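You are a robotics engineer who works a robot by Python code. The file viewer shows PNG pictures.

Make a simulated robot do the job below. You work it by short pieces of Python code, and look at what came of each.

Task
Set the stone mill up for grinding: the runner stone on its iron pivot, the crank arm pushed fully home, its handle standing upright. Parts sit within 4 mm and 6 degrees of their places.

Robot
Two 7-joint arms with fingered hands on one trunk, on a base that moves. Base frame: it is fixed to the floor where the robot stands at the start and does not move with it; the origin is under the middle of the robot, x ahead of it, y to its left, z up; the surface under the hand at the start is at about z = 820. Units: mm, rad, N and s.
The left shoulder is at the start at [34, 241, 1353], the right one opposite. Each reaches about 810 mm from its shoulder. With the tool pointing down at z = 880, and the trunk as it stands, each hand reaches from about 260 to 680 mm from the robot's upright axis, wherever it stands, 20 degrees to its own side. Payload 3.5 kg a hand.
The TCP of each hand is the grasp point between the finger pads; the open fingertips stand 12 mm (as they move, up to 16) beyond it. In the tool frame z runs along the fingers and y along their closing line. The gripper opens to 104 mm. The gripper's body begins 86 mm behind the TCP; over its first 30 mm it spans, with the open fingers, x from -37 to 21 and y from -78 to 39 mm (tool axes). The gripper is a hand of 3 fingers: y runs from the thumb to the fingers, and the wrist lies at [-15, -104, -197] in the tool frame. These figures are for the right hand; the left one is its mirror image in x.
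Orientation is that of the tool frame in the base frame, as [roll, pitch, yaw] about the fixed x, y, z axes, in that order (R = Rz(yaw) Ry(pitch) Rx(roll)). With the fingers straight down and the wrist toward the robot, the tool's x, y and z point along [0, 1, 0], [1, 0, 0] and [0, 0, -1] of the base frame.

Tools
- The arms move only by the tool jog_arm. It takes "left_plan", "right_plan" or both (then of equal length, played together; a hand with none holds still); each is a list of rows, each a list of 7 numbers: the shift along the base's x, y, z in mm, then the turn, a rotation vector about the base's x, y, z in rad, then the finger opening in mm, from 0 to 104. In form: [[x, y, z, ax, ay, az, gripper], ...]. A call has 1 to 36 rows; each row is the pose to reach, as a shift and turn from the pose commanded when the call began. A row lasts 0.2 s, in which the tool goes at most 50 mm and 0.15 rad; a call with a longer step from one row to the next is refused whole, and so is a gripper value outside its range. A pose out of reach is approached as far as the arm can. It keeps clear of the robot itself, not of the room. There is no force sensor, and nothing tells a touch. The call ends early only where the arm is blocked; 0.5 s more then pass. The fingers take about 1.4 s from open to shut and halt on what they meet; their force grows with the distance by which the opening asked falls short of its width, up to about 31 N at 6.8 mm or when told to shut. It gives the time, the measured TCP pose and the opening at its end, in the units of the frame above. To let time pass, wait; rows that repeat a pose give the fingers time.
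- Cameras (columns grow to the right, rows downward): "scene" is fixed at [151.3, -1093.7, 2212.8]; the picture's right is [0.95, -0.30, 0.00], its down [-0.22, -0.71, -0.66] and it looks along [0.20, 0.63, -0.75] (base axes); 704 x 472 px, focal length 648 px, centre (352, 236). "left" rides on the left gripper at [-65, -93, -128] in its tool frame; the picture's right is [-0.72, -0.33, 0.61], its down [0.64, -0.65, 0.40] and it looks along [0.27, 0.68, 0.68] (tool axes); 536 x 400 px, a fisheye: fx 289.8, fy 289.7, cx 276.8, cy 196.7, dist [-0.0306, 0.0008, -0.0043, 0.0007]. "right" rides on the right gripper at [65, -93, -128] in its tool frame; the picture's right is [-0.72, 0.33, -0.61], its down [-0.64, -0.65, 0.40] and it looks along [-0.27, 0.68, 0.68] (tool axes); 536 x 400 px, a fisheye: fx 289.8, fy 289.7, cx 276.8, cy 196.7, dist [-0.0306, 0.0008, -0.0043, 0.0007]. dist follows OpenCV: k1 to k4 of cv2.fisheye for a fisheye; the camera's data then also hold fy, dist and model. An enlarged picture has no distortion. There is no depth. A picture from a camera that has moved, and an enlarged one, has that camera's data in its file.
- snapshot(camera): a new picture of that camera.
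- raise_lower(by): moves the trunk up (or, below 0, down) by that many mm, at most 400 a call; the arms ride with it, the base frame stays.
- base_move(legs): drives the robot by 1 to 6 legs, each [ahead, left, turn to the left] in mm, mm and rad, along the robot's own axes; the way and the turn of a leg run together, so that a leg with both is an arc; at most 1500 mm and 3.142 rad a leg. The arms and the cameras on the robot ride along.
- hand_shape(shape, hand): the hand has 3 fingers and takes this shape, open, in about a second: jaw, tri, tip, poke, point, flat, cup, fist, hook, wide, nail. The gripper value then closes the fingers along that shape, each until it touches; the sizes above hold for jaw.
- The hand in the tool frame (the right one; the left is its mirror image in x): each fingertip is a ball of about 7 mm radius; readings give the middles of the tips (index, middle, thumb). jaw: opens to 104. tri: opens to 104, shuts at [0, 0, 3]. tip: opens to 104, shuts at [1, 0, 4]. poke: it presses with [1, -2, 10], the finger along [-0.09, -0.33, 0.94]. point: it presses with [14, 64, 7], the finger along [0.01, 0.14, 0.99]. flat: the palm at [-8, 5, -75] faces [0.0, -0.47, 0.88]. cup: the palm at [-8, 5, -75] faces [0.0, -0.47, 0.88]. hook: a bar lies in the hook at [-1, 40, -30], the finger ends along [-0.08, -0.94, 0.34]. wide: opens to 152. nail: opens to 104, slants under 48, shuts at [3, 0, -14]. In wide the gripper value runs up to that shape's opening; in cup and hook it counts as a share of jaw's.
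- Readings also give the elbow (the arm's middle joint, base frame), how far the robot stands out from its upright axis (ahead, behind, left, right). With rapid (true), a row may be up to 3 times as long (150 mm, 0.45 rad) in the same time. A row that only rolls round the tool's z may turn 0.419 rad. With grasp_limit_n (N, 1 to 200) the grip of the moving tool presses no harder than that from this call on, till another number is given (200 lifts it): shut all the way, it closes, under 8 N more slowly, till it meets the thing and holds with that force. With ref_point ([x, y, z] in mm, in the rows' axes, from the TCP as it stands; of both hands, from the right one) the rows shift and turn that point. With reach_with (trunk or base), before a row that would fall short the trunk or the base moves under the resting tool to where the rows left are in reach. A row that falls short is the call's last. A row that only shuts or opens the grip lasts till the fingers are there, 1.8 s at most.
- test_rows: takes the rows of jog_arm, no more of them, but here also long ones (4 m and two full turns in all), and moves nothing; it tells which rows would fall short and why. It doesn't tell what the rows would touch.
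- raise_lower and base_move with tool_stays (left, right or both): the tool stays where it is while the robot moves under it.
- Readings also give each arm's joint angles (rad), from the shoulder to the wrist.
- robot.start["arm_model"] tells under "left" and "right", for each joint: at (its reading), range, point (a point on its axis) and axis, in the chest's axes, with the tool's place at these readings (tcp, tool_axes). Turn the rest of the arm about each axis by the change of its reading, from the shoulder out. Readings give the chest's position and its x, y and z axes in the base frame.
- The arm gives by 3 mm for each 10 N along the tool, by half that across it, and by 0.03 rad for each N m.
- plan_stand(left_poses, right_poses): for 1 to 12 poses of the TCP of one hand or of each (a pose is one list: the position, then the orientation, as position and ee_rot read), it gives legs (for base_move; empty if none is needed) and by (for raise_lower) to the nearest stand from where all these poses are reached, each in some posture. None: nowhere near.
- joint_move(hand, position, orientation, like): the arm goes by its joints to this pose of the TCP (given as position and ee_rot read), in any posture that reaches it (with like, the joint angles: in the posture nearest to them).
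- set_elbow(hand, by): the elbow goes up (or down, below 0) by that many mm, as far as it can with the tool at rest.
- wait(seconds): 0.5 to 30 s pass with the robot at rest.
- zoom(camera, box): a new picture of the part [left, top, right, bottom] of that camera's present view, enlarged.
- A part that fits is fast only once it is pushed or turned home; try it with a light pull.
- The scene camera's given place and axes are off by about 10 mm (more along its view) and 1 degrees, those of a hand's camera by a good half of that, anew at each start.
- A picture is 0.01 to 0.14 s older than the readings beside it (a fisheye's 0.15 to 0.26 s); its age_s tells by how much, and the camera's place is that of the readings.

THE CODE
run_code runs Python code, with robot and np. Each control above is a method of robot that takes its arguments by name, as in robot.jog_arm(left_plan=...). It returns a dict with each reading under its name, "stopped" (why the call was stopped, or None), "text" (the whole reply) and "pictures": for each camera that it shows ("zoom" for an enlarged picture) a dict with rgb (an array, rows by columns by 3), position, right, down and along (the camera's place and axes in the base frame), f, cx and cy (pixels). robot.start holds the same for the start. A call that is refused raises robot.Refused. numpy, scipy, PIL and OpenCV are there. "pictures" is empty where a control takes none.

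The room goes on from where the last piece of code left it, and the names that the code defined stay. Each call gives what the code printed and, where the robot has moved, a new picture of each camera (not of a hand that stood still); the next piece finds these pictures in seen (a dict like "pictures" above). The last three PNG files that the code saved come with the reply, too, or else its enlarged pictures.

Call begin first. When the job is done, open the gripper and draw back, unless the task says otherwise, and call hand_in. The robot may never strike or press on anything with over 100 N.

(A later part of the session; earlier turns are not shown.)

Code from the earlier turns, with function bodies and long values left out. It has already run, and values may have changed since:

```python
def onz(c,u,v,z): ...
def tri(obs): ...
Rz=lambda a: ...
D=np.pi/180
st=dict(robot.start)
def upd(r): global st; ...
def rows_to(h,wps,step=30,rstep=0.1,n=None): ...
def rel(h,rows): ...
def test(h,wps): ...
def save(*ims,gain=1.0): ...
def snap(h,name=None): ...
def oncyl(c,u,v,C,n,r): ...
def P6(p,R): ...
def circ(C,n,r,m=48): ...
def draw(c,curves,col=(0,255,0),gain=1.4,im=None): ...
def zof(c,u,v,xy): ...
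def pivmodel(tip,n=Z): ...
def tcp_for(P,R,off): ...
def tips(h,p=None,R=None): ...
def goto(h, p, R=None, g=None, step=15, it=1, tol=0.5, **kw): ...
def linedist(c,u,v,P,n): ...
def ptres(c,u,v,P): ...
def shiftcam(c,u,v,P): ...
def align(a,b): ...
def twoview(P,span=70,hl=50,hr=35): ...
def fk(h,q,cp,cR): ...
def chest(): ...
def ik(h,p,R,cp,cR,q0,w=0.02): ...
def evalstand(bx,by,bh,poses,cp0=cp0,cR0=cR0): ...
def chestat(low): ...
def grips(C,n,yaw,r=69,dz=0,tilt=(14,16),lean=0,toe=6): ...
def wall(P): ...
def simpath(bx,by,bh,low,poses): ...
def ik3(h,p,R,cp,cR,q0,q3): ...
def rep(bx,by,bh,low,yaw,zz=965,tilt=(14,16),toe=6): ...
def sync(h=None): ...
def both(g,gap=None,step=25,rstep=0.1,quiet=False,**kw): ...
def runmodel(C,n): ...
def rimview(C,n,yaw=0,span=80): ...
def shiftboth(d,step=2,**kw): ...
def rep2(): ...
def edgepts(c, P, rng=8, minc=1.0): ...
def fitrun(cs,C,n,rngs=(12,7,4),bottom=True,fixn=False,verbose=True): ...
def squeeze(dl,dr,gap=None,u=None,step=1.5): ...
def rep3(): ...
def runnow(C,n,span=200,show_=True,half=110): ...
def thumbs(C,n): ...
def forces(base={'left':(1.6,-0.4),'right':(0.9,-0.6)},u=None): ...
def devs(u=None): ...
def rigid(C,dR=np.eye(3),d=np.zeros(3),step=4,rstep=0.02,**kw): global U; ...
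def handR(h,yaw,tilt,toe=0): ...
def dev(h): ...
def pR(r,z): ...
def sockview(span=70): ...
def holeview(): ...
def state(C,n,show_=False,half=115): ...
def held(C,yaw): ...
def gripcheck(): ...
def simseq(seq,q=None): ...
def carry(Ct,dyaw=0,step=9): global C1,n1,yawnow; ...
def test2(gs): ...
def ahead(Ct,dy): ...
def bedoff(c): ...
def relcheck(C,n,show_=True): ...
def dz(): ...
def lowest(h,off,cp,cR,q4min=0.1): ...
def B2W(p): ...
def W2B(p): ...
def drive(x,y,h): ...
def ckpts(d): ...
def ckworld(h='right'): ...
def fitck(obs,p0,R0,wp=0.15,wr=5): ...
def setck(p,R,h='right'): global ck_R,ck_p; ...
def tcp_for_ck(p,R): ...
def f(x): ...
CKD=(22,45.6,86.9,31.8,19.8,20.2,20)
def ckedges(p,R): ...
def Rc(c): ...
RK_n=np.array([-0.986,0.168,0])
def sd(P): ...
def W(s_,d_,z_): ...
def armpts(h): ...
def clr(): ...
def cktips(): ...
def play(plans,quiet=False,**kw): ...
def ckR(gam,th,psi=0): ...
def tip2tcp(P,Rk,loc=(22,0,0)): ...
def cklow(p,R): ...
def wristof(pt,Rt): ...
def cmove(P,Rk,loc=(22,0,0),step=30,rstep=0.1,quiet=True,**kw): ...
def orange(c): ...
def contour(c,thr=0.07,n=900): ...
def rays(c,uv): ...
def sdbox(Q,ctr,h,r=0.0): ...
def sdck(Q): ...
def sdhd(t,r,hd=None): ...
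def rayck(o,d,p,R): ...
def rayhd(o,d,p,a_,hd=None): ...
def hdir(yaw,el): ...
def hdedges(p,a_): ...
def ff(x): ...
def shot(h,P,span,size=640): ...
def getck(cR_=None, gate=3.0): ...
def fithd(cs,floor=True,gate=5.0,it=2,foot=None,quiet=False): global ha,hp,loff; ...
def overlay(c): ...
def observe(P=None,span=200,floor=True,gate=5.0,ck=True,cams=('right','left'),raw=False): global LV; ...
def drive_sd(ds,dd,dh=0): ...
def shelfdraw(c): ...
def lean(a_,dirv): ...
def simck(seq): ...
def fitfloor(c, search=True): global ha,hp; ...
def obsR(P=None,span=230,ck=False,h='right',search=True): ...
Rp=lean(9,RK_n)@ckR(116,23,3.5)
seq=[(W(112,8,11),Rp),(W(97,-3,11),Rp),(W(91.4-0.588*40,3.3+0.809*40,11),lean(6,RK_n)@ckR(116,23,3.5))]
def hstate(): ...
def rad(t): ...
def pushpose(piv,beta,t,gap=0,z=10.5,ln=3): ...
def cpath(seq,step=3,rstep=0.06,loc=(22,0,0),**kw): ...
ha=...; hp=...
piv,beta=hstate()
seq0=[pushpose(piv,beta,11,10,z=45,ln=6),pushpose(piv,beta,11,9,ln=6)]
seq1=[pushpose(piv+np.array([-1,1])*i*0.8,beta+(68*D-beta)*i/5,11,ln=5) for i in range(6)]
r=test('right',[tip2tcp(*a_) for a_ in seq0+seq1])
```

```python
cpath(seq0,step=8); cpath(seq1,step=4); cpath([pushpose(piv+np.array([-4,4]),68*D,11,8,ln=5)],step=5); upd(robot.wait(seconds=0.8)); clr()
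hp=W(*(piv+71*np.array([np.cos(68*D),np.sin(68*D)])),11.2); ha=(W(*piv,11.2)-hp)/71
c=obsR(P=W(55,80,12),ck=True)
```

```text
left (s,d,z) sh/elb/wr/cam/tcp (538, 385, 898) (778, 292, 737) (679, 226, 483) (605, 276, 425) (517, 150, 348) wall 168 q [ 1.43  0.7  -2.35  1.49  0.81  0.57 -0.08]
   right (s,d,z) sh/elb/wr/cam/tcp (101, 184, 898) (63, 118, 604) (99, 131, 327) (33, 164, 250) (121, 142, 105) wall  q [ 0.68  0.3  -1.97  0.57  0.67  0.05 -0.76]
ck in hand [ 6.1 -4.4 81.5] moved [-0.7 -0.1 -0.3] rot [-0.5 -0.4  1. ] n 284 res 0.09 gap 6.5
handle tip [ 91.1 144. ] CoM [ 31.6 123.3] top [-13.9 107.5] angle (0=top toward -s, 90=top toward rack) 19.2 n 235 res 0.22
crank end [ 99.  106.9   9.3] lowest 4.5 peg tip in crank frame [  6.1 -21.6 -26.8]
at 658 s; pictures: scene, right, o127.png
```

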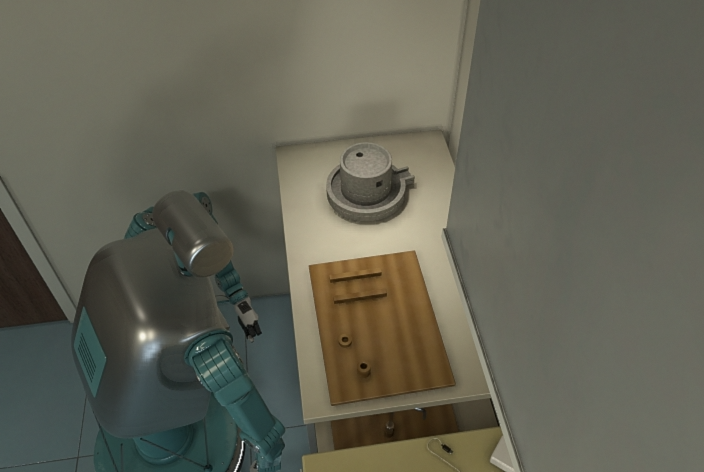

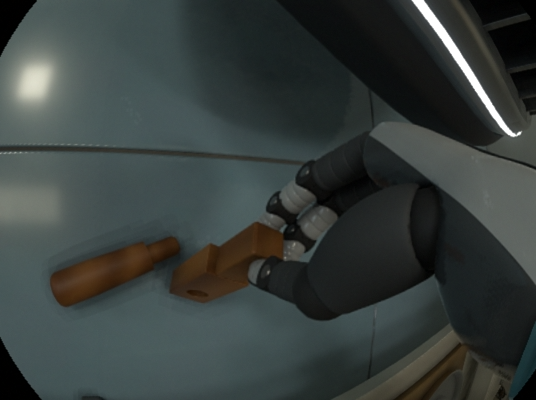

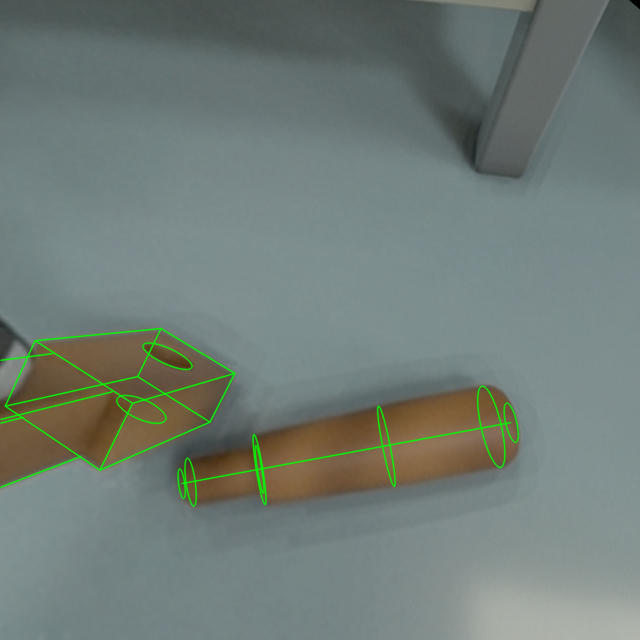

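```python
def edgepose(piv,beta,t,gap=0,z=10.,rel_=45,ln=3,psi=1):
    e=np.array([np.cos(beta),np.sin(beta)]); k=np.array([-np.sin(beta),np.cos(beta)])
    g=beta+np.pi/2-rel_*D   # b direction in (s,d) angle
    b_=np.array([np.cos(g),np.sin(g)]); r_=np.array([-np.sin(g),np.cos(g)])*np.sign(rel_)
    c_=piv+e*(71-t)-k*(rad(t)/np.cos(18*D)+gap)-16*r_-11.6*b_
    return W(c_[0],c_[1],z),lean(ln,RK_n)@ckR(80.3+g/D,23,psi)
piv,beta=hstate(); print(piv,beta/D)
seq0=[edgepose(piv,beta,10,7)]
seq1=[edgepose(piv+np.array([-0.4,0.8])*i,beta+(45*D-beta)*i/4,10) for i in range(5)]
simck(seq0+seq1[-1:]); r=test('right',[tip2tcp(*a_) for a_ in seq0+seq1])
def expect(piv,beta):
    global hp,ha
    hp=W(*(piv+71*np.array([np.cos(beta),np.sin(beta)])),11.2); ha=(W(*piv,11.2)-hp)/71
if 'every row' in r['text']:
    cpath(seq0,step=8); cpath(seq1,step=3); upd(robot.wait(seconds=0.8)); clr()
    expect(piv,40*D); c=obsR(P=W(35,130,12))
```

```text
[ 24.032 120.674] 19.19430949269167
tip [ 96. 109.  10.] e 0.0 q4 0.55 elb [ 61. 117. 605.] forearm d 124.0 wr [ 89. 129. 326.] low 5.6
tip [ 87. 150.  10.] e 0.0 q4 0.59 elb [ 59. 127. 603.] forearm d 151.0 wr [ 79. 166. 326.] low 5.4
right hand would fall short: row 5, 6 (row 5: the arm would meet the robot's body; short by 6.0 mm and 0.052 rad; no clear posture reaches the last pose from here; with reach_with the robot looks for a place from which the rows are in reach)
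right fingertips at the last pose, as now bent (base frame): [[45.0, -290.0, 94.0], [61.0, -278.0, 103.0], [68.0, -294.0, 107.0]]
at 658 s; pictures: scene
```

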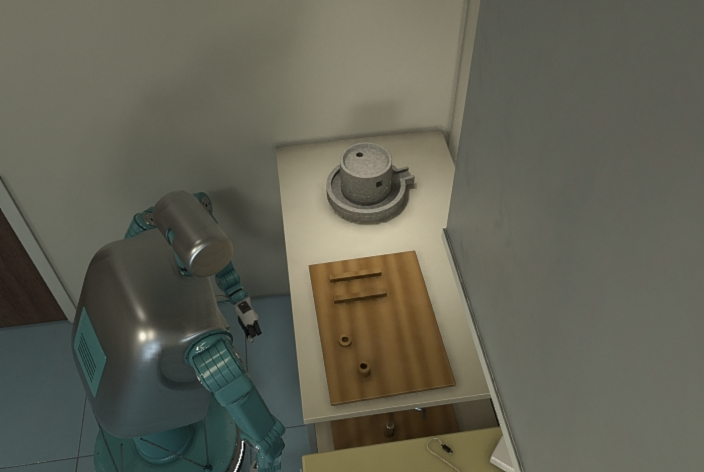

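```python
cmove(W(99,100,48),lean(5,RK_n)@ckR(140,23,1),step=12)
drive_sd(-5,52)
cmove(W(100,105,48),lean(7,RK_n)@ckR(142,23,1),step=15); upd(robot.wait(seconds=0.5))
c=obsR(P=W(40,125,12)); piv,beta=hstate()
seq0=[edgepose(piv,beta,10,7,ln=7)]
seq1=[edgepose(piv+np.array([-0.4,0.8])*i,beta+(45*D-beta)*i/4,10,ln=7-i*0.5) for i in range(5)]
simck(seq0+seq1[-1:]); r=test('right',[tip2tcp(*a_) for a_ in seq0+seq1])
if 'every row' in r['text']:
    cpath(seq0,step=8); cpath(seq1,step=3); upd(robot.wait(seconds=0.8)); clr()
    expect(piv,40*D); c=obsR(P=W(35,130,12))
```

```text
drive None [-228.8, -94.7, 0.262]
handle tip [ 89.  141.5] CoM [ 29.6 120.8] top [-15.9 104.9] angle (0=top toward -s, 90=top toward rack) 19.2 n 233 res 0.24
crank end [100.2 104.5  47.9] lowest 42.5 peg tip in crank frame [ 39.9 -29.1 -41. ]
tip [ 94. 107.  10.] e 0.0 q4 0.36 elb [ 76. 172. 603.] forearm d 158.0 wr [ 87. 148. 324.] low 4.6
tip [ 85. 147.  10.] e 0.0 q4 0.5 elb [ 66. 165. 605.] forearm d 171.0 wr [ 77. 174. 326.] low 5.1
every row is in reach
right fingertips at the last pose, as now bent (base frame): [[44.0, -292.0, 93.0], [59.0, -280.0, 102.0], [67.0, -296.0, 107.0]]
   left (s,d,z) sh/elb/wr/cam/tcp (533, 437, 898) (772, 344, 737) (673, 278, 484) (598, 328, 425) (511, 203, 349) wall 174 q [ 1.42  0.7  -2.35  1.49  0.81  0.57 -0.08]
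   right (s,d,z) sh/elb/wr/cam/tcp (96, 236, 898) (65, 157, 607) (76, 174, 328) (3, 179, 251) (93, 191, 106) wall  q [ 0.76  0.27 -2.33  0.55  0.66  0.11 -0.8 ]
handle tip [ 79.4 172.8] CoM [ 18.3 157.6] top [-28.5 146. ] angle (0=top toward -s, 90=top toward rack) 13.9 n 207 res 0.32
crank end [ 84.2 147.8  11.5] lowest 6.6 peg tip in crank frame [ 10.5  -5.  -22.2]
at 669 s; pictures: scene, right, left, o128.png, o129.png
```

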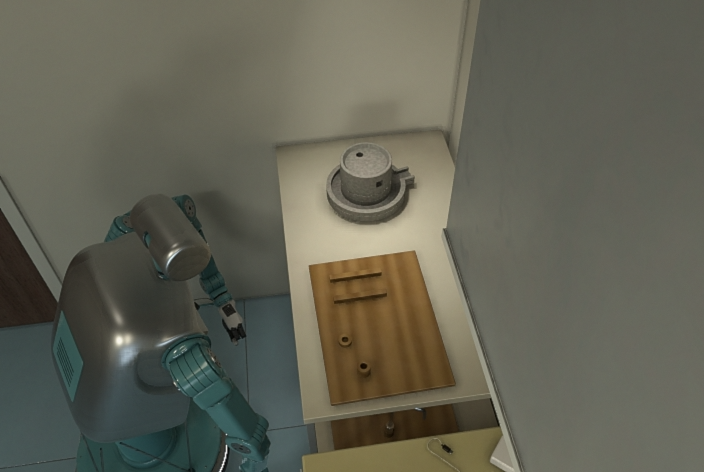

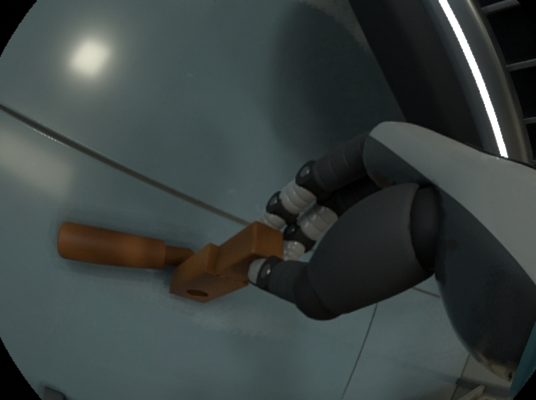

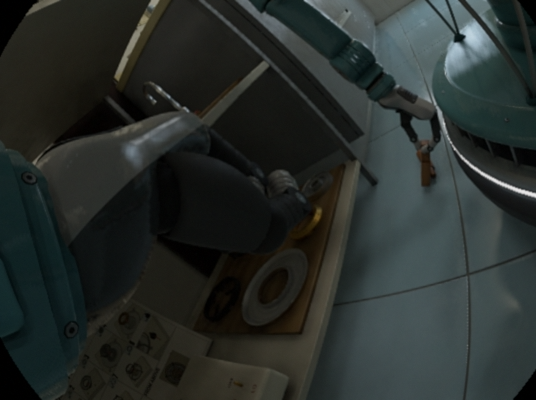

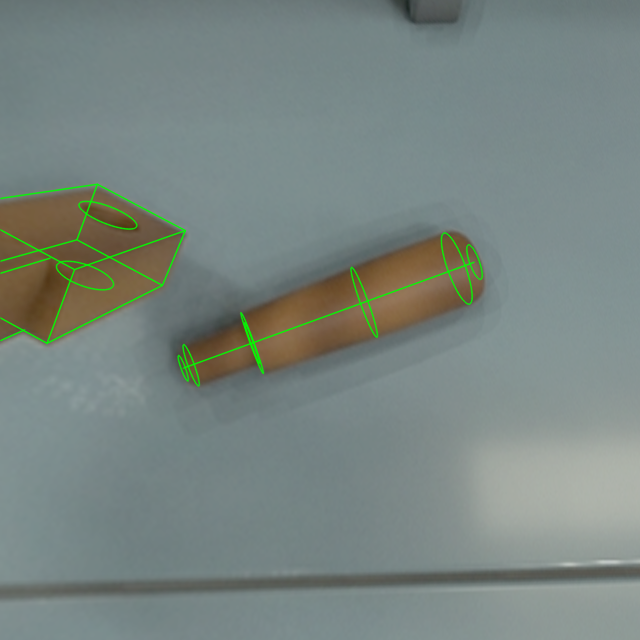

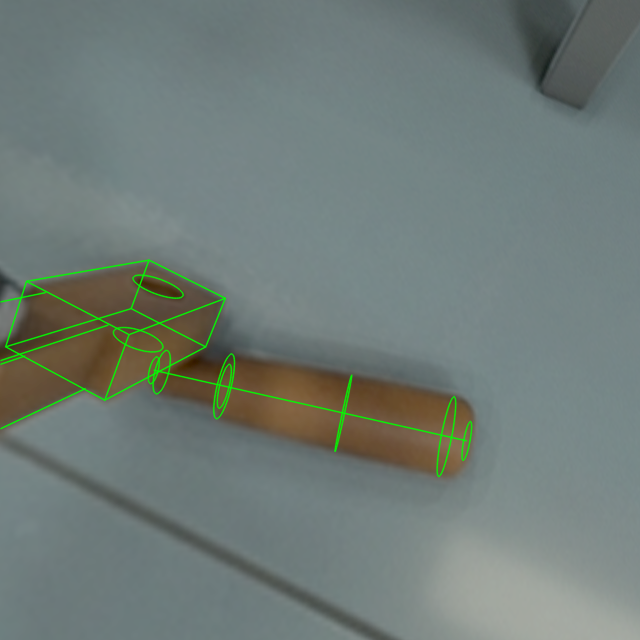

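```python
cpath([(W(90,135,20),lean(5,RK_n)@ckR(165,23,1)),(W(70,140,90),ckR(160,20,3.5))],step=15)
seq=[(W(50,150,110),ckR(g_,18,3.5)) for g_ in (120,80,40,0,-45,-86)]
r=test('right',[tip2tcp(*a_) for a_ in seq])
if 'every row' in r['text']:
    for a_ in seq:
        r=cpath([a_],step=20,rstep=0.14)
        print(sd(armpts('right')).round()[1:4].tolist(),np.round(st['right_joint angles'],2))
        if r['stopped'] or sd(armpts('right'))[1,1]<85: break
```

```text
every row is in reach
right fingertips at the last pose, as now bent (base frame): [[87.0, -385.0, 203.0], [72.0, -370.0, 208.0], [85.0, -359.0, 211.0]]
STOPPED stopped in row 2 (right hand): the arm was blocked; the commanded pose is now the measured one []
right pos [  81.2 -299.8  192.5] err [ -7.433   9.931 -16.74 ] roterr [-0.867 -1.318 35.931] gap 6.4 q [1.066, 0.641, -2.286, 1.267, 0.759, -0.07, -0.752] elb [176.0, -403.7, 671.8]
[[-1.0, 56.0, 674.0], [67.0, 121.0, 411.0], [-2.0, 157.0, 338.0]] [ 1.07  0.64 -2.29  1.27  0.76 -0.07 -0.75]
at 672 s; pictures: scene, right
```

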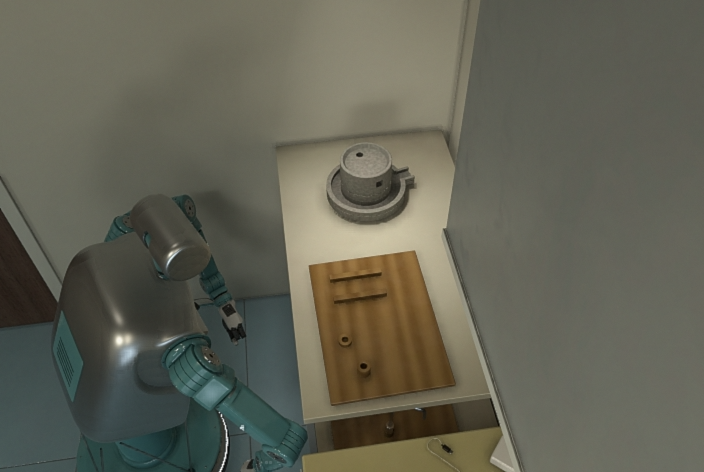

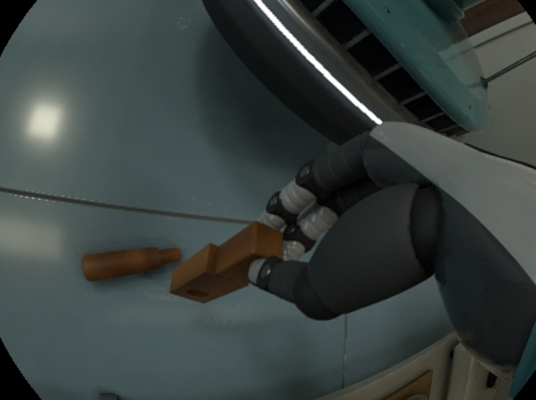

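```python
print(st['text'][:300])
drive_sd(0,130); clr()
z_=robot.zoom(camera='scene',box=[270,110,520,440])['pictures']['zoom']; save(z_)
```

```text
time: 671.9
left_position: [117.6, 123.4, 348.2]
left_ee_rot: [2.706, -0.004, 0.352]
left_finger_gap: 0.0
left_shape: fist
left_fingertips: [[-4.8, -5.3, -57.8], [9.1, -6.9, -56.7], [-19.9, 18.3, -19.9]]
left_joint angles: [1.424, 0.7, -2.346, 1.491, 0.812, 0.569, -0.084]
left_elbow: [26.1, 403.6, 7
drive None [-359.2, -76.4, 0.263]
   left (s,d,z) sh/elb/wr/cam/tcp (533, 566, 899) (772, 474, 738) (673, 408, 484) (599, 458, 426) (511, 332, 350) wall 175 q [ 1.42  0.7  -2.35  1.49  0.81  0.57 -0.08]
   right (s,d,z) sh/elb/wr/cam/tcp (96, 365, 899) (-1, 186, 675) (67, 250, 412) (-2, 287, 339) (87, 297, 194) wall  q [ 1.07  0.64 -2.29  1.27  0.76 -0.07 -0.75]
at 673 s; pictures: scene, right, left, o130.png
```

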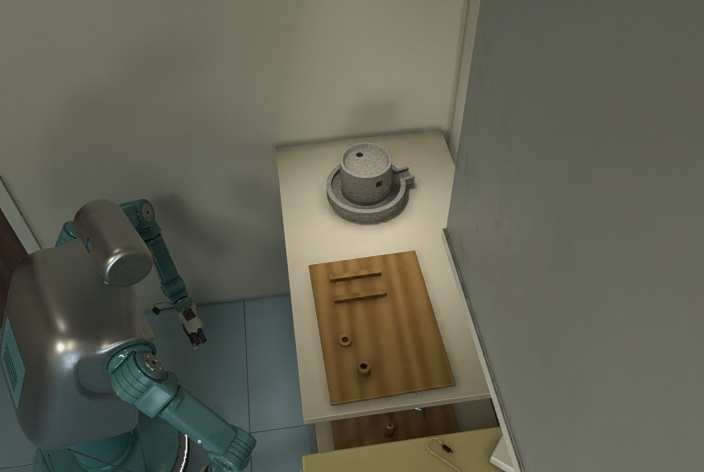

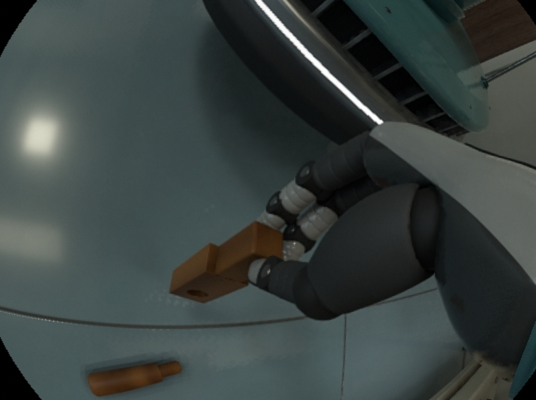

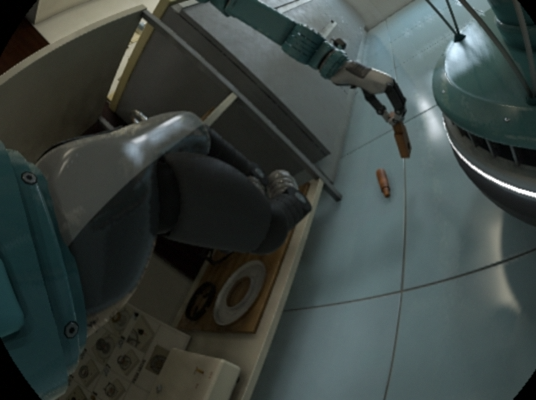

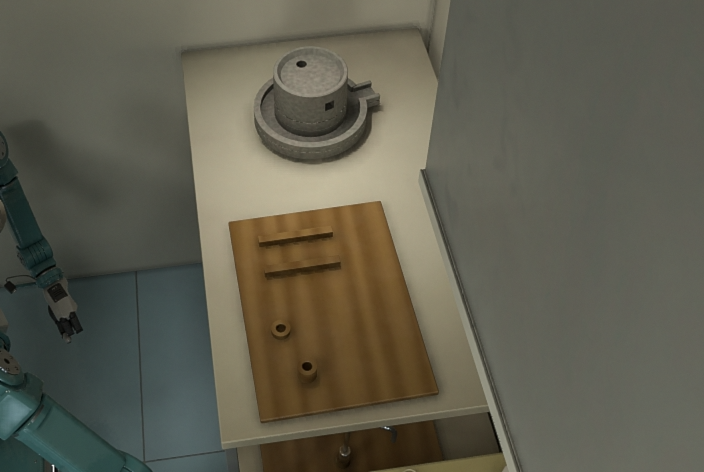

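```python
def elb():
    P=sd(armpts('right')); print('   elb',P[1].round(),'wr',P[2].round(),'cam',P[3].round(),'q',np.round(st['right_joint angles'],2)); return P[1,1]
for g_ in (125,90,55,20,-15,-50,-86):
    r=cpath([(W(60,285,80),ckR(g_,20,3.5))],step=20,rstep=0.14)
    if elb()<130 or r['stopped']: break
getck()
```

```text
elb [-49. 250. 659.] wr [ 50. 269. 398.] cam [  9. 336. 325.] q [ 0.69  0.73 -1.68  1.19  0.69 -0.1  -0.6 ]
   elb [-71. 328. 649.] wr [ 43. 279. 398.] cam [ 47. 357. 326.] q [ 0.29  0.66 -0.96  1.2   0.53 -0.18 -0.37]
   elb [-49. 405. 636.] wr [ 40. 288. 398.] cam [ 88. 349. 326.] q [ 0.05  0.43 -0.38  1.21  0.34 -0.27 -0.13]
   elb [ 19. 462. 622.] wr [ 48. 297. 398.] cam [123. 320. 325.] q [-0.01  0.09  0.13  1.22  0.1  -0.37  0.1 ]
   elb [ -9. 451. 626.] wr [ 56. 304. 397.] cam [130. 279. 324.] q [-0.02  0.2  -0.08  1.24 -0.39 -0.56  1.34]
   elb [ -8. 445. 625.] wr [ 66. 302. 396.] cam [113. 239. 324.] q [-0.01  0.22 -0.13  1.23 -0.35 -0.8   1.92]
   elb [ -4. 441. 622.] wr [ 74. 294. 398.] cam [ 75. 215. 325.] q [ 0.01  0.21 -0.14  1.24 -0.16 -1.01  2.39]
ck in hand [ 5.4 -3.8 81.6] moved [-0.6  0.5  0. ] rot [-1.  -0.2  0.7] n 280 res 0.06 gap 6.9
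at 684 s; pictures: scene, right, 1860_zoom.png
```

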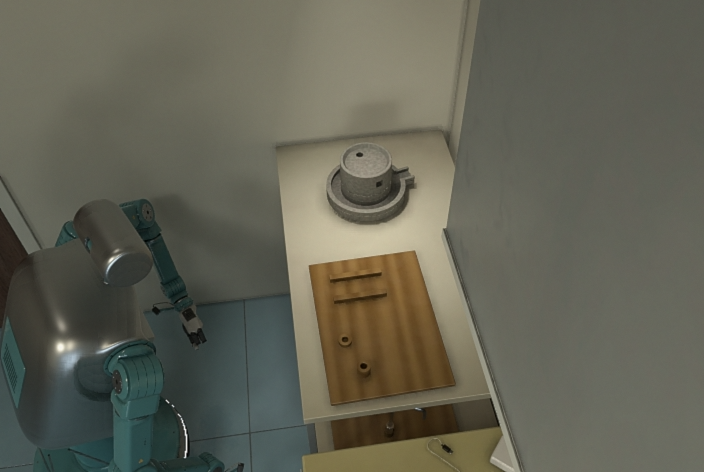

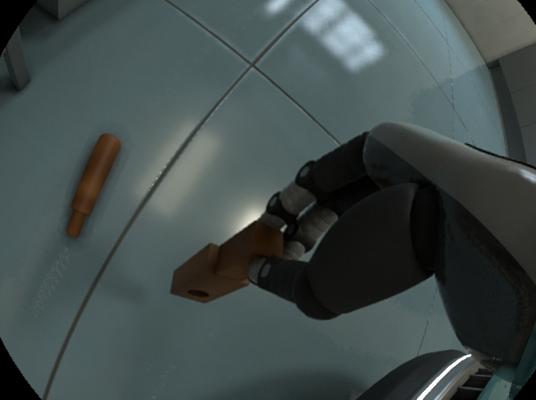

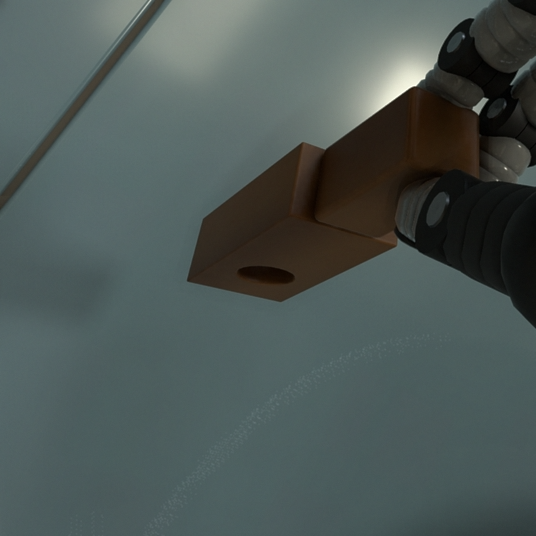

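```python
cpath([(W(110,295,60),ckR(-86,22,3.5))],step=20); elb()
drive_sd(-40,-122); clr()
c=obsR(P=W(40,160,12),span=260)
def tippose(tip,beta,gap=0,zl=3.5,th=22,psi=2,lat=0):
    # b face (finger side) square to the handle; zl = height of the face's lower edge
    e=np.array([np.cos(beta),np.sin(beta)]); k=np.array([-np.sin(beta),np.cos(beta)])
    Rk=ckR(beta/D-99.7,th,psi)
    A=np.array([8.4,0,-CKD[4]/2]); edge=np.array([22,0,-CKD[4]/2])
    zA=zl+(Rk@(A-edge))[2]; c_=tip+e*gap+k*lat
    PA=W(c_[0],c_[1],zA)
    return PA+Rk@(np.array([22,0,0])-A),Rk
piv,beta=hstate(); tip=sd(hp)[:2]
seq0=[tippose(tip,beta,12,zl=30),tippose(tip,beta,8)]
simck(seq0); r=test('right',[tip2tcp(*a_) for a_ in seq0])
```

```text
elb [ 33. 432. 609.] wr [117. 300. 377.] cam [119. 222. 305.] q [ 0.1   0.11 -0.16  1.09 -0.24 -0.97  2.44]
drive None [-239.6, -130.9, 0.259]
   left (s,d,z) sh/elb/wr/cam/tcp (495, 440, 898) (734, 346, 737) (635, 281, 483) (561, 331, 425) (473, 206, 349) wall 212 q [ 1.43  0.7  -2.35  1.49  0.81  0.57 -0.08]
   right (s,d,z) sh/elb/wr/cam/tcp (58, 239, 898) (-5, 307, 609) (78, 175, 377) (80, 97, 304) (36, 173, 157) wall  q [ 0.1   0.11 -0.16  1.1  -0.23 -0.97  2.44]
handle tip [ 77.9 163.9] CoM [ 16.8 148.8] top [-30.  137.2] angle (0=top toward -s, 90=top toward rack) 13.9 n 222 res 0.19
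crank end [ 68.6 170.3  58.7] lowest 54.1 peg tip in crank frame [ 69.3  -5.6 -10.8]
tip [104. 170.  34.] e 0.0 q4 0.83 elb [ 33. 275. 598.] forearm d 205.0 wr [111. 169. 351.] low 29.5
tip [100. 169.   7.] e 0.0 q4 0.4 elb [ 66. 226. 595.] forearm d 192.0 wr [107. 168. 324.] low 3.0
every row is in reach
right fingertips at the last pose, as now bent (base frame): [[79.0, -338.0, 96.0], [65.0, -323.0, 103.0], [78.0, -314.0, 106.0]]
at 686 s; pictures: scene, right, left, o131.png
```

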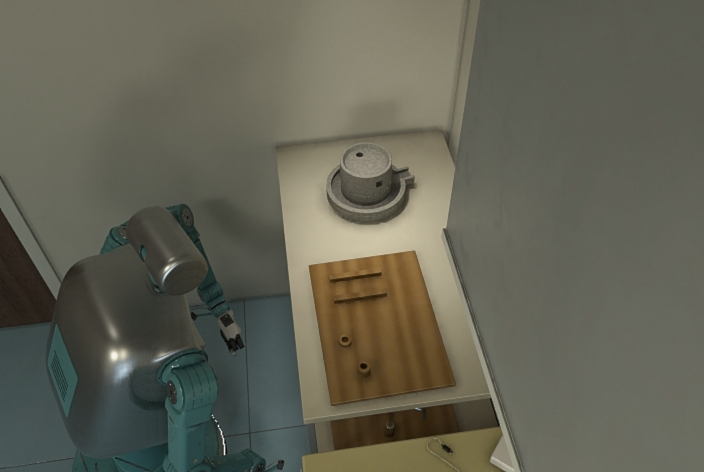

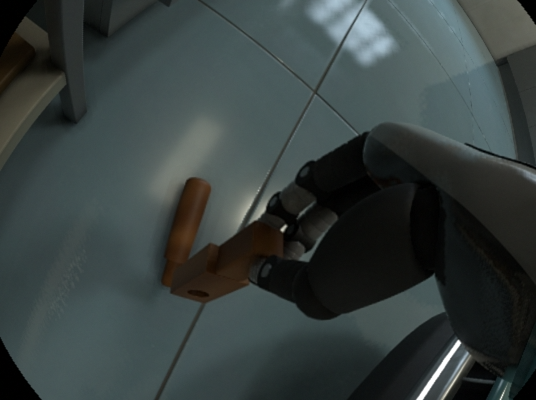

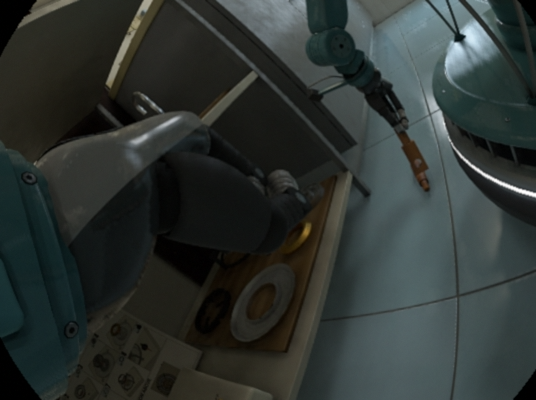

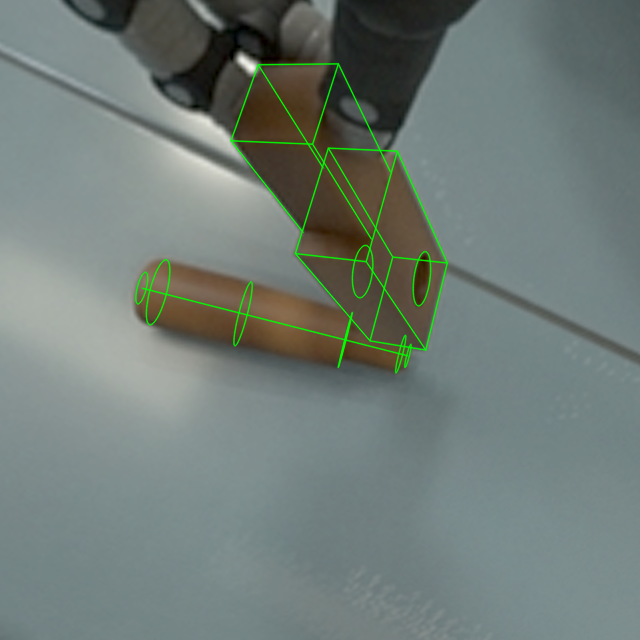

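```python
def legdraw(c):
    cur=[np.array([W(0,0,103),W(200,0,103)]),np.array([W(0,0,85),W(200,0,85)]),np.array([W(0,0,103),W(0,0,0),W(-19,0,0),W(-19,0,103)]),np.array([W(0,0,0),W(0,-19,0)])]
    return draw(c,cur,gain=1.9)
g1=shot('right',W(-5,0,10),110); g2=shot('left',W(-5,0,10),110); save(legdraw(g1),legdraw(g2))
```

```text
at 686 s; pictures: o132.png
```

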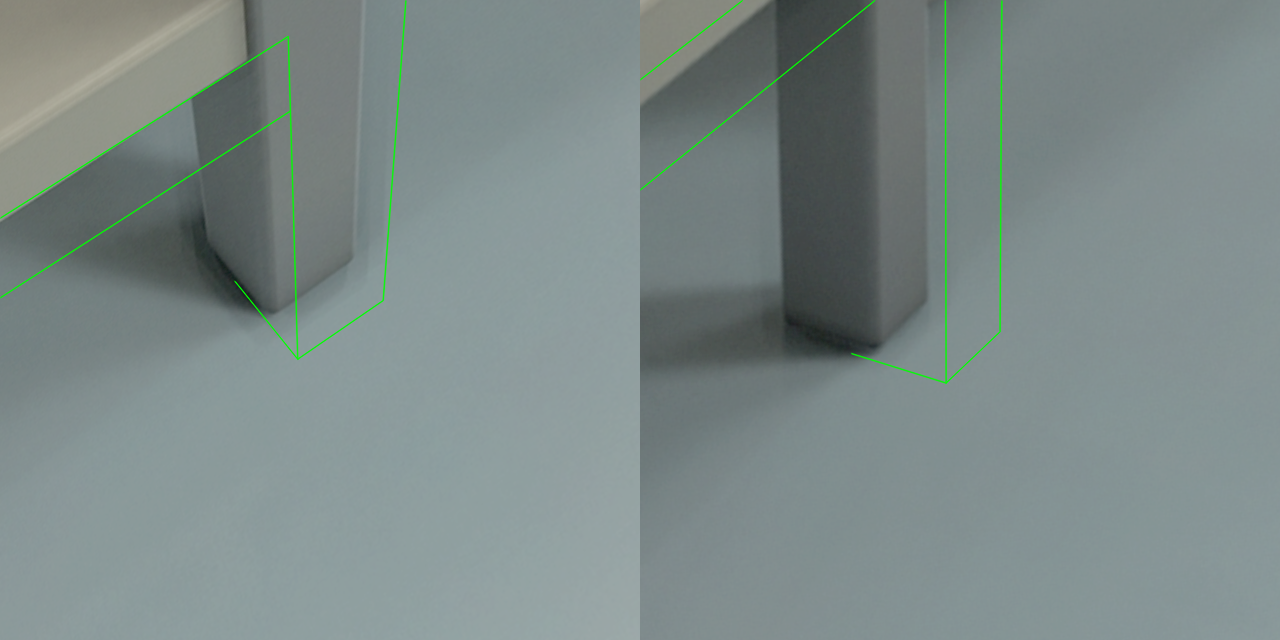

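```python
Q,e=tri([(g1,274,315),(g2,238,349)]); print(sd(Q),e, sd(onz(g1,274,315,0)),sd(onz(g2,238,349,0)), sd(onz(g1,354,259,0)),sd(onz(g2,288,301,0)))
Q2,e=tri([(g1,354,259),(g2,288,301)]); print(sd(Q2),e)
tipW=hp.copy()
RK_O=onz(g1,274,315,0); print(RK_O)
piv,beta=hstate(); tip=sd(hp)[:2]; print(tip,piv,beta/D)
seq0=[tippose(tip,beta,12,zl=30),tippose(tip,beta,8,zl=4)]
cpath(seq0[:1],step=15); cpath(seq0[1:],step=6); upd(robot.wait(seconds=0.6)); elb()
c=obsR(P=hp+ha*25,span=160,search=False)
```

```text
[ -0.406 -10.931   2.301] [2.5, 2.5] [-1.705 -9.279  0.   ] [ -3.467 -15.578   0.   ] [-19.839  -9.584   0.   ] [-21.454 -15.919   0.   ]
[-18.394 -11.273   2.281] [2.6, 2.6]
[ 239.859 -417.739    0.   ]
[ 79.587 173.184] [ 10.698 156.117] 13.914708264503798
   elb [ 67. 236. 595.] wr [110. 176. 325.] cam [113. 100. 251.] q [ 0.45  0.01 -0.2   0.41 -0.36 -0.69  2.59]
handle tip [ 82.9 181.6] CoM [ 21.6 166.9] top [-25.2 155.7] angle (0=top toward -s, 90=top toward rack) 13.5 n 212 res 0.16
crank end [101.9 178.7   7.5] lowest 3.3 peg tip in crank frame [ 11.7   7.  -15.2]
at 689 s; pictures: scene, right, o133.png
```

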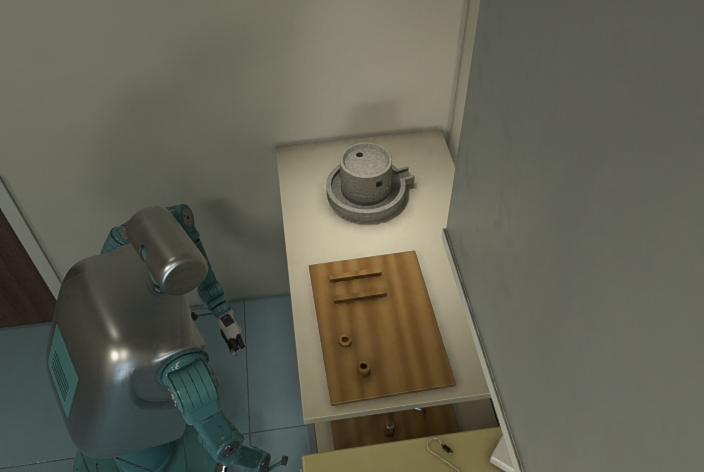

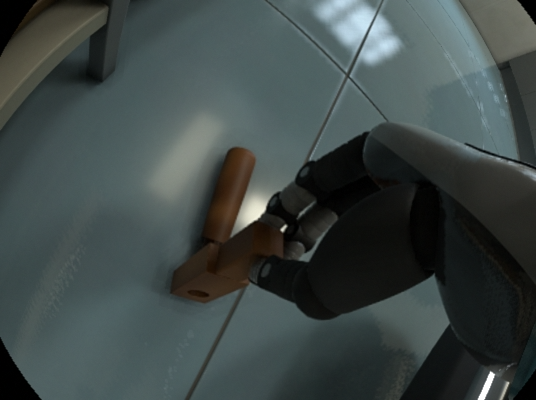

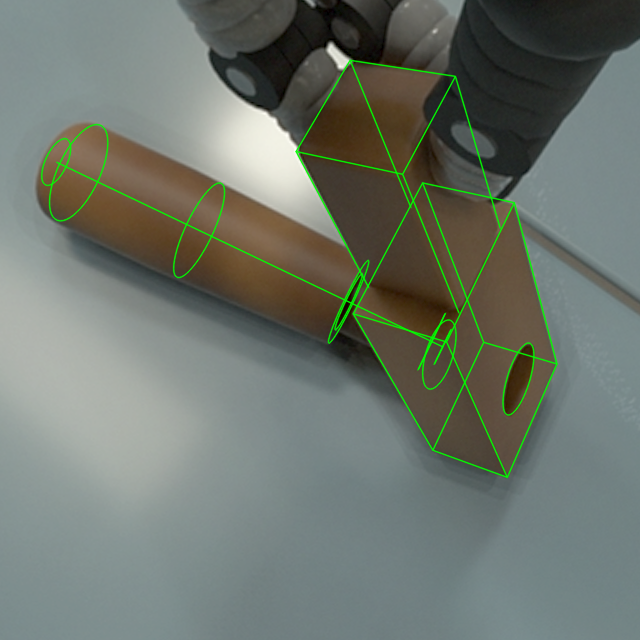

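```python
upd(robot.wait(seconds=1.0))
g1=shot('right',W(-5,0,10),110); g2=shot('left',W(-5,0,10),110); save(legdraw(g1),legdraw(g2))
print(st['robot x, y, heading'], snap('right').get('age_s'))
c=obsR(P=hp+ha*25,span=160,search=False)
```

```text
[-239.7, -130.8, 0.259] 0.176
handle tip [ 82.9 182.1] CoM [ 21.8 167.1] top [-25.  155.6] angle (0=top toward -s, 90=top toward rack) 13.8 n 236 res 0.13
crank end [101.8 178.7   7.5] lowest 3.3 peg tip in crank frame [ 11.8   7.5 -14.8]
at 690 s; pictures: scene, o134.png, o135.png
```

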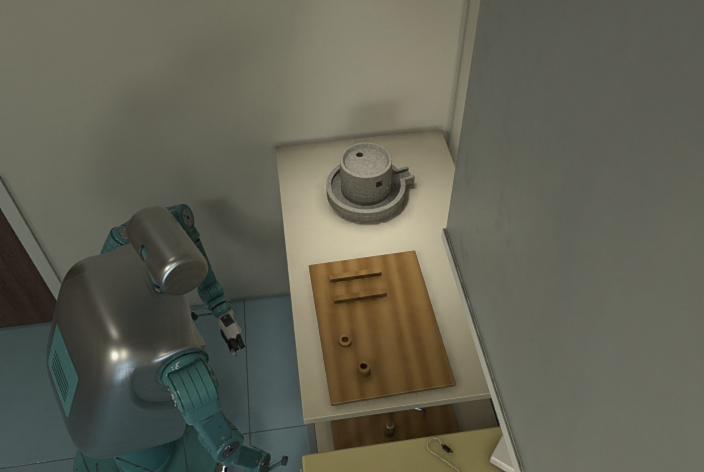

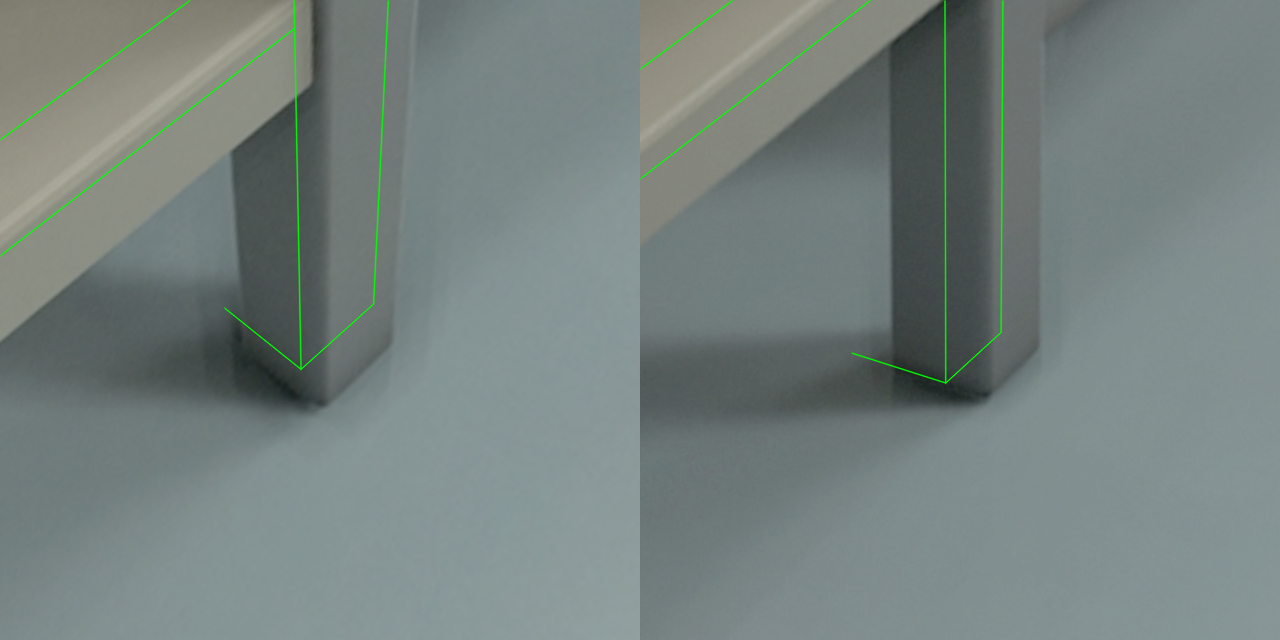

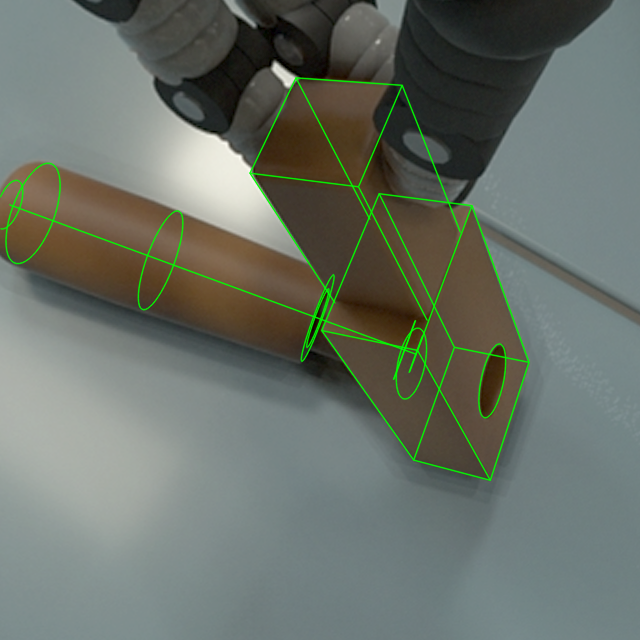

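```python
Q,e=tri([(g1,324,408),(g2,349,399)]); print(Q,e,onz(g1,324,408,0),onz(g2,349,399,0),onz(g1,392,342,0))
RK_O=np.array([232.0,-414.3,0])
def drive(x,y,h):
    bx,by,bh=st['robot x, y, heading']; d=Rz(-bh)@np.array([x-bx,y-by,0])
    legs=[[float(d[0]),float(d[1]),0.0]]
    if abs(h-bh)>0.01: legs.append([0,0,float(h-bh)])
    r=upd(robot.base_move(legs=legs)); s_=r['stopped']; upd(robot.wait(seconds=0.8)); sync(); print('drive',s_,st['robot x, y, heading'])
def steer(dbeta,Rt,straight=0,n=6,zl=4,pre=True):
    piv,beta=hstate(); tip=sd(hp)[:2]; seq=[]
    if pre: cpath([tippose(tip,beta,4,zl=zl)],step=5)
    for i in range(n+1):
        b_=beta+dbeta*D*i/n
        pv=piv+np.sign(dbeta)*Rt*np.array([-(np.sin(b_)-np.sin(beta)),np.cos(b_)-np.cos(beta)])-straight*i/n*np.array([np.cos(b_),np.sin(b_)])
        seq.append(tippose(pv+71*np.array([np.cos(b_),np.sin(b_)]),b_,0,zl=zl))
    r=robot.test_rows(right_plan=rel('right',rows_to('right',[tip2tcp(*a_) for a_ in seq],n=1)))
    if 'every row' not in r['text']: print(r['text']); return
    cpath(seq,step=3.5); upd(robot.wait(seconds=0.8)); elb(); expect(pv,b_); print('planned pivot',pv.round(1),round(b_/D,1))
    return obsR(P=hp+ha*40,span=190,search=False)
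c=steer(22,45)
```

```text
[ 230.548 -412.32     2.255] [0.7, 0.7] [ 232.019 -413.349    0.   ] [ 230.988 -415.525    0.   ] [ 229.433 -431.367    0.   ]
   elb [ 32. 255. 596.] wr [ 74. 198. 325.] cam [104. 129. 250.] q [ 0.33  0.08 -0.31  0.54 -0.46 -0.62  2.42]
planned pivot [ -3.7 149.7] 35.8
handle tip [ 54.5 187.7] CoM [  1.3 154. ] top [-39.3 128.1] angle (0=top toward -s, 90=top toward rack) 32.4 n 232 res 0.11
crank end [ 65.5 197.4   7.4] lowest 3.2 peg tip in crank frame [ 13.1  -1.8 -12.1]
at 695 s; pictures: scene, right, o136.png
```

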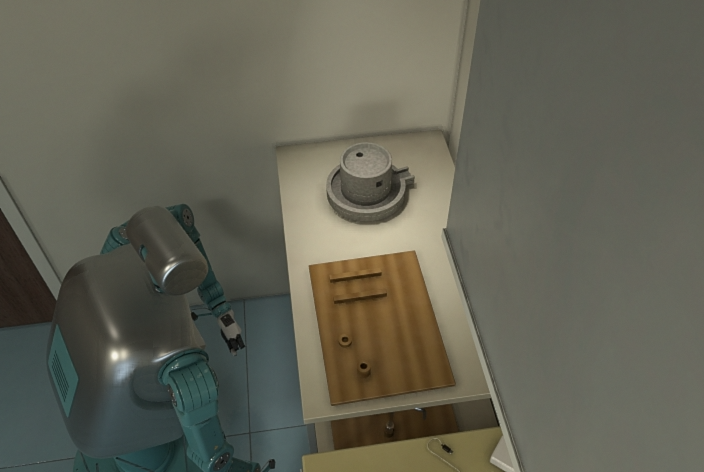

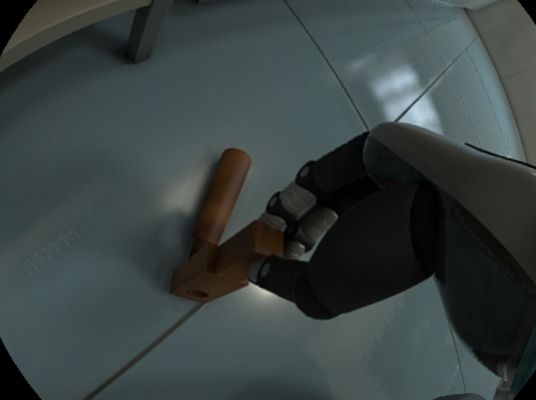

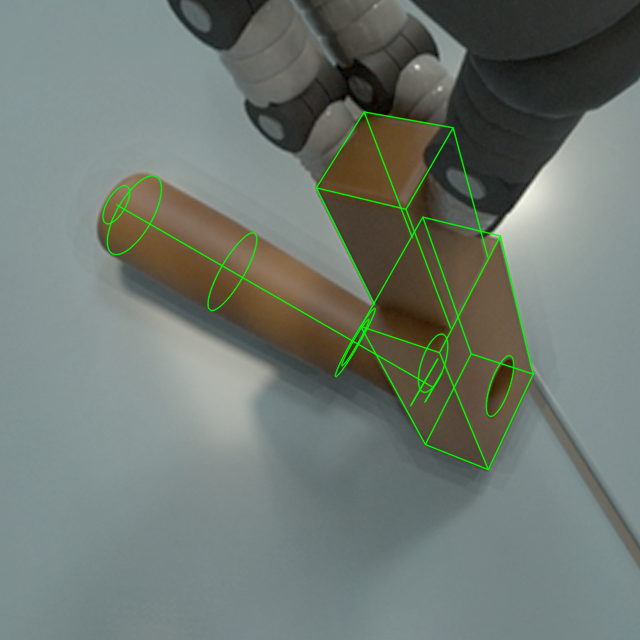

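```python
c=steer(30,30,pre=False,n=7)
```

```text
elb [  3. 261. 600.] wr [ 30. 219. 324.] cam [ 88. 170. 250.] q [ 0.27  0.17 -0.44  0.55 -0.66 -0.48  2.32]
planned pivot [-15.9 138.2] 62.4
handle tip [ 19.1 199.9] CoM [-14.9 146.9] top [-40.9 106.3] angle (0=top toward -s, 90=top toward rack) 57.3 n 232 res 0.12
crank end [ 23.8 213.5   6.7] lowest 2.5 peg tip in crank frame [ 12.6  -2.5 -11.5]
at 699 s; pictures: scene, right, o137.png
```

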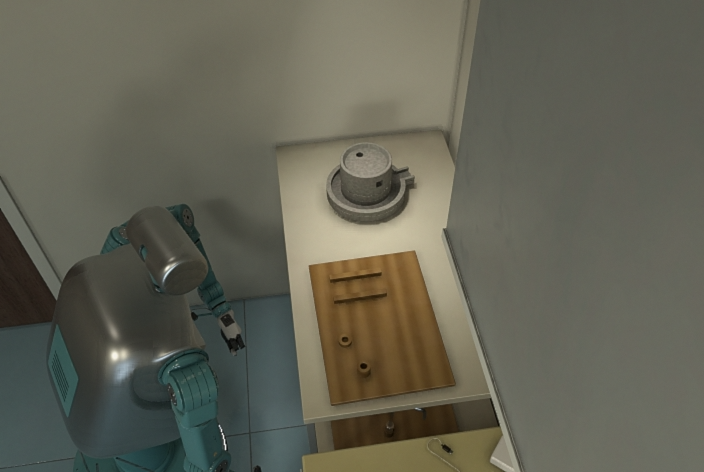

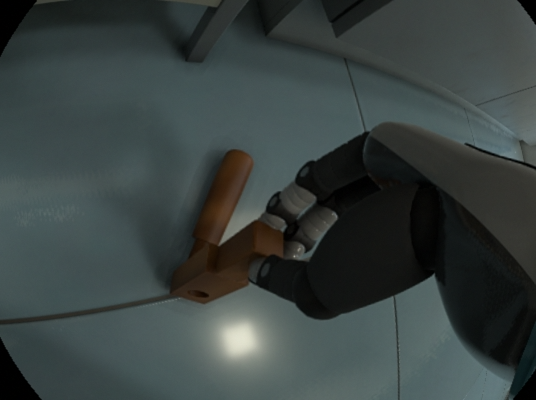

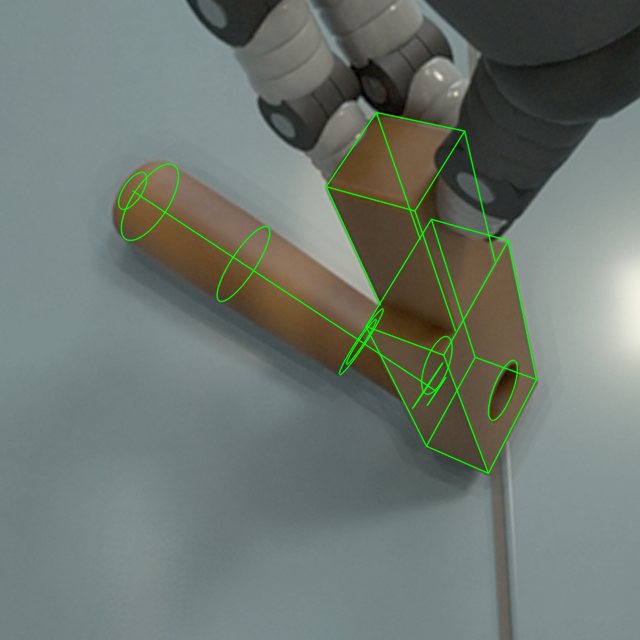

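```python
piv,beta=hstate(); tip=sd(hp)[:2]
cpath([tippose(tip,beta,12,zl=6),tippose(tip,beta,12,zl=42)],step=8); elb()
drive_sd(-45,-20); clr()
cpath([tippose(tip,beta,12,zl=42)],step=15); cpath([tippose(tip,beta,8,zl=4)],step=8); upd(robot.wait(seconds=0.7))
c=obsR(P=hp+ha*40,span=190,search=False,ck=True)
c=steer(52,30,n=10)
```

```text
elb [-45. 301. 618.] wr [ 42. 225. 363.] cam [ 96. 171. 289.] q [ 0.07  0.26 -0.44  1.02 -0.44 -0.73  2.18]
drive None [-224.8, -179.7, 0.256]
   left (s,d,z) sh/elb/wr/cam/tcp (448, 422, 898) (686, 329, 737) (587, 263, 484) (513, 313, 425) (425, 187, 349) wall 259 q [ 1.42  0.7  -2.35  1.49  0.81  0.57 -0.08]
   right (s,d,z) sh/elb/wr/cam/tcp (10, 222, 898) (-90, 281, 619) (-4, 205, 364) (51, 152, 289) (-37, 177, 144) wall  q [ 0.07  0.26 -0.44  1.01 -0.44 -0.73  2.18]
ck in hand [ 5.5 -4.5 81.3] moved [ 0.1 -0.7 -0.2] rot [ 0.4 -0.6 -0.4] n 317 res 0.07 gap 6.9
handle tip [ 19.6 198.4] CoM [-14.6 145.5] top [-40.7 105. ] angle (0=top toward -s, 90=top toward rack) 57.1 n 202 res 0.14
crank end [ 31.7 217.8   8. ] lowest 3.6 peg tip in crank frame [ 10.4  -0.8 -19.9]
   elb [-61. 227. 604.] wr [-49. 204. 325.] cam [ 26. 213. 250.] q [ 0.31  0.27 -0.77  0.49 -1.24 -0.31  2.43]
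planned pivot [-22.1 112.7] 109.1
handle tip [-41.5 179.7] CoM [-29.7 117.8] top [-20.6  70.5] angle (0=top toward -s, 90=top toward rack) 100.8 n 234 res 0.11
crank end [-49.6 192.6   6.6] lowest 2.3 peg tip in crank frame [ 12.2  -3.8 -12. ]
at 712 s; pictures: scene, right, left, o138.png, o139.png
```

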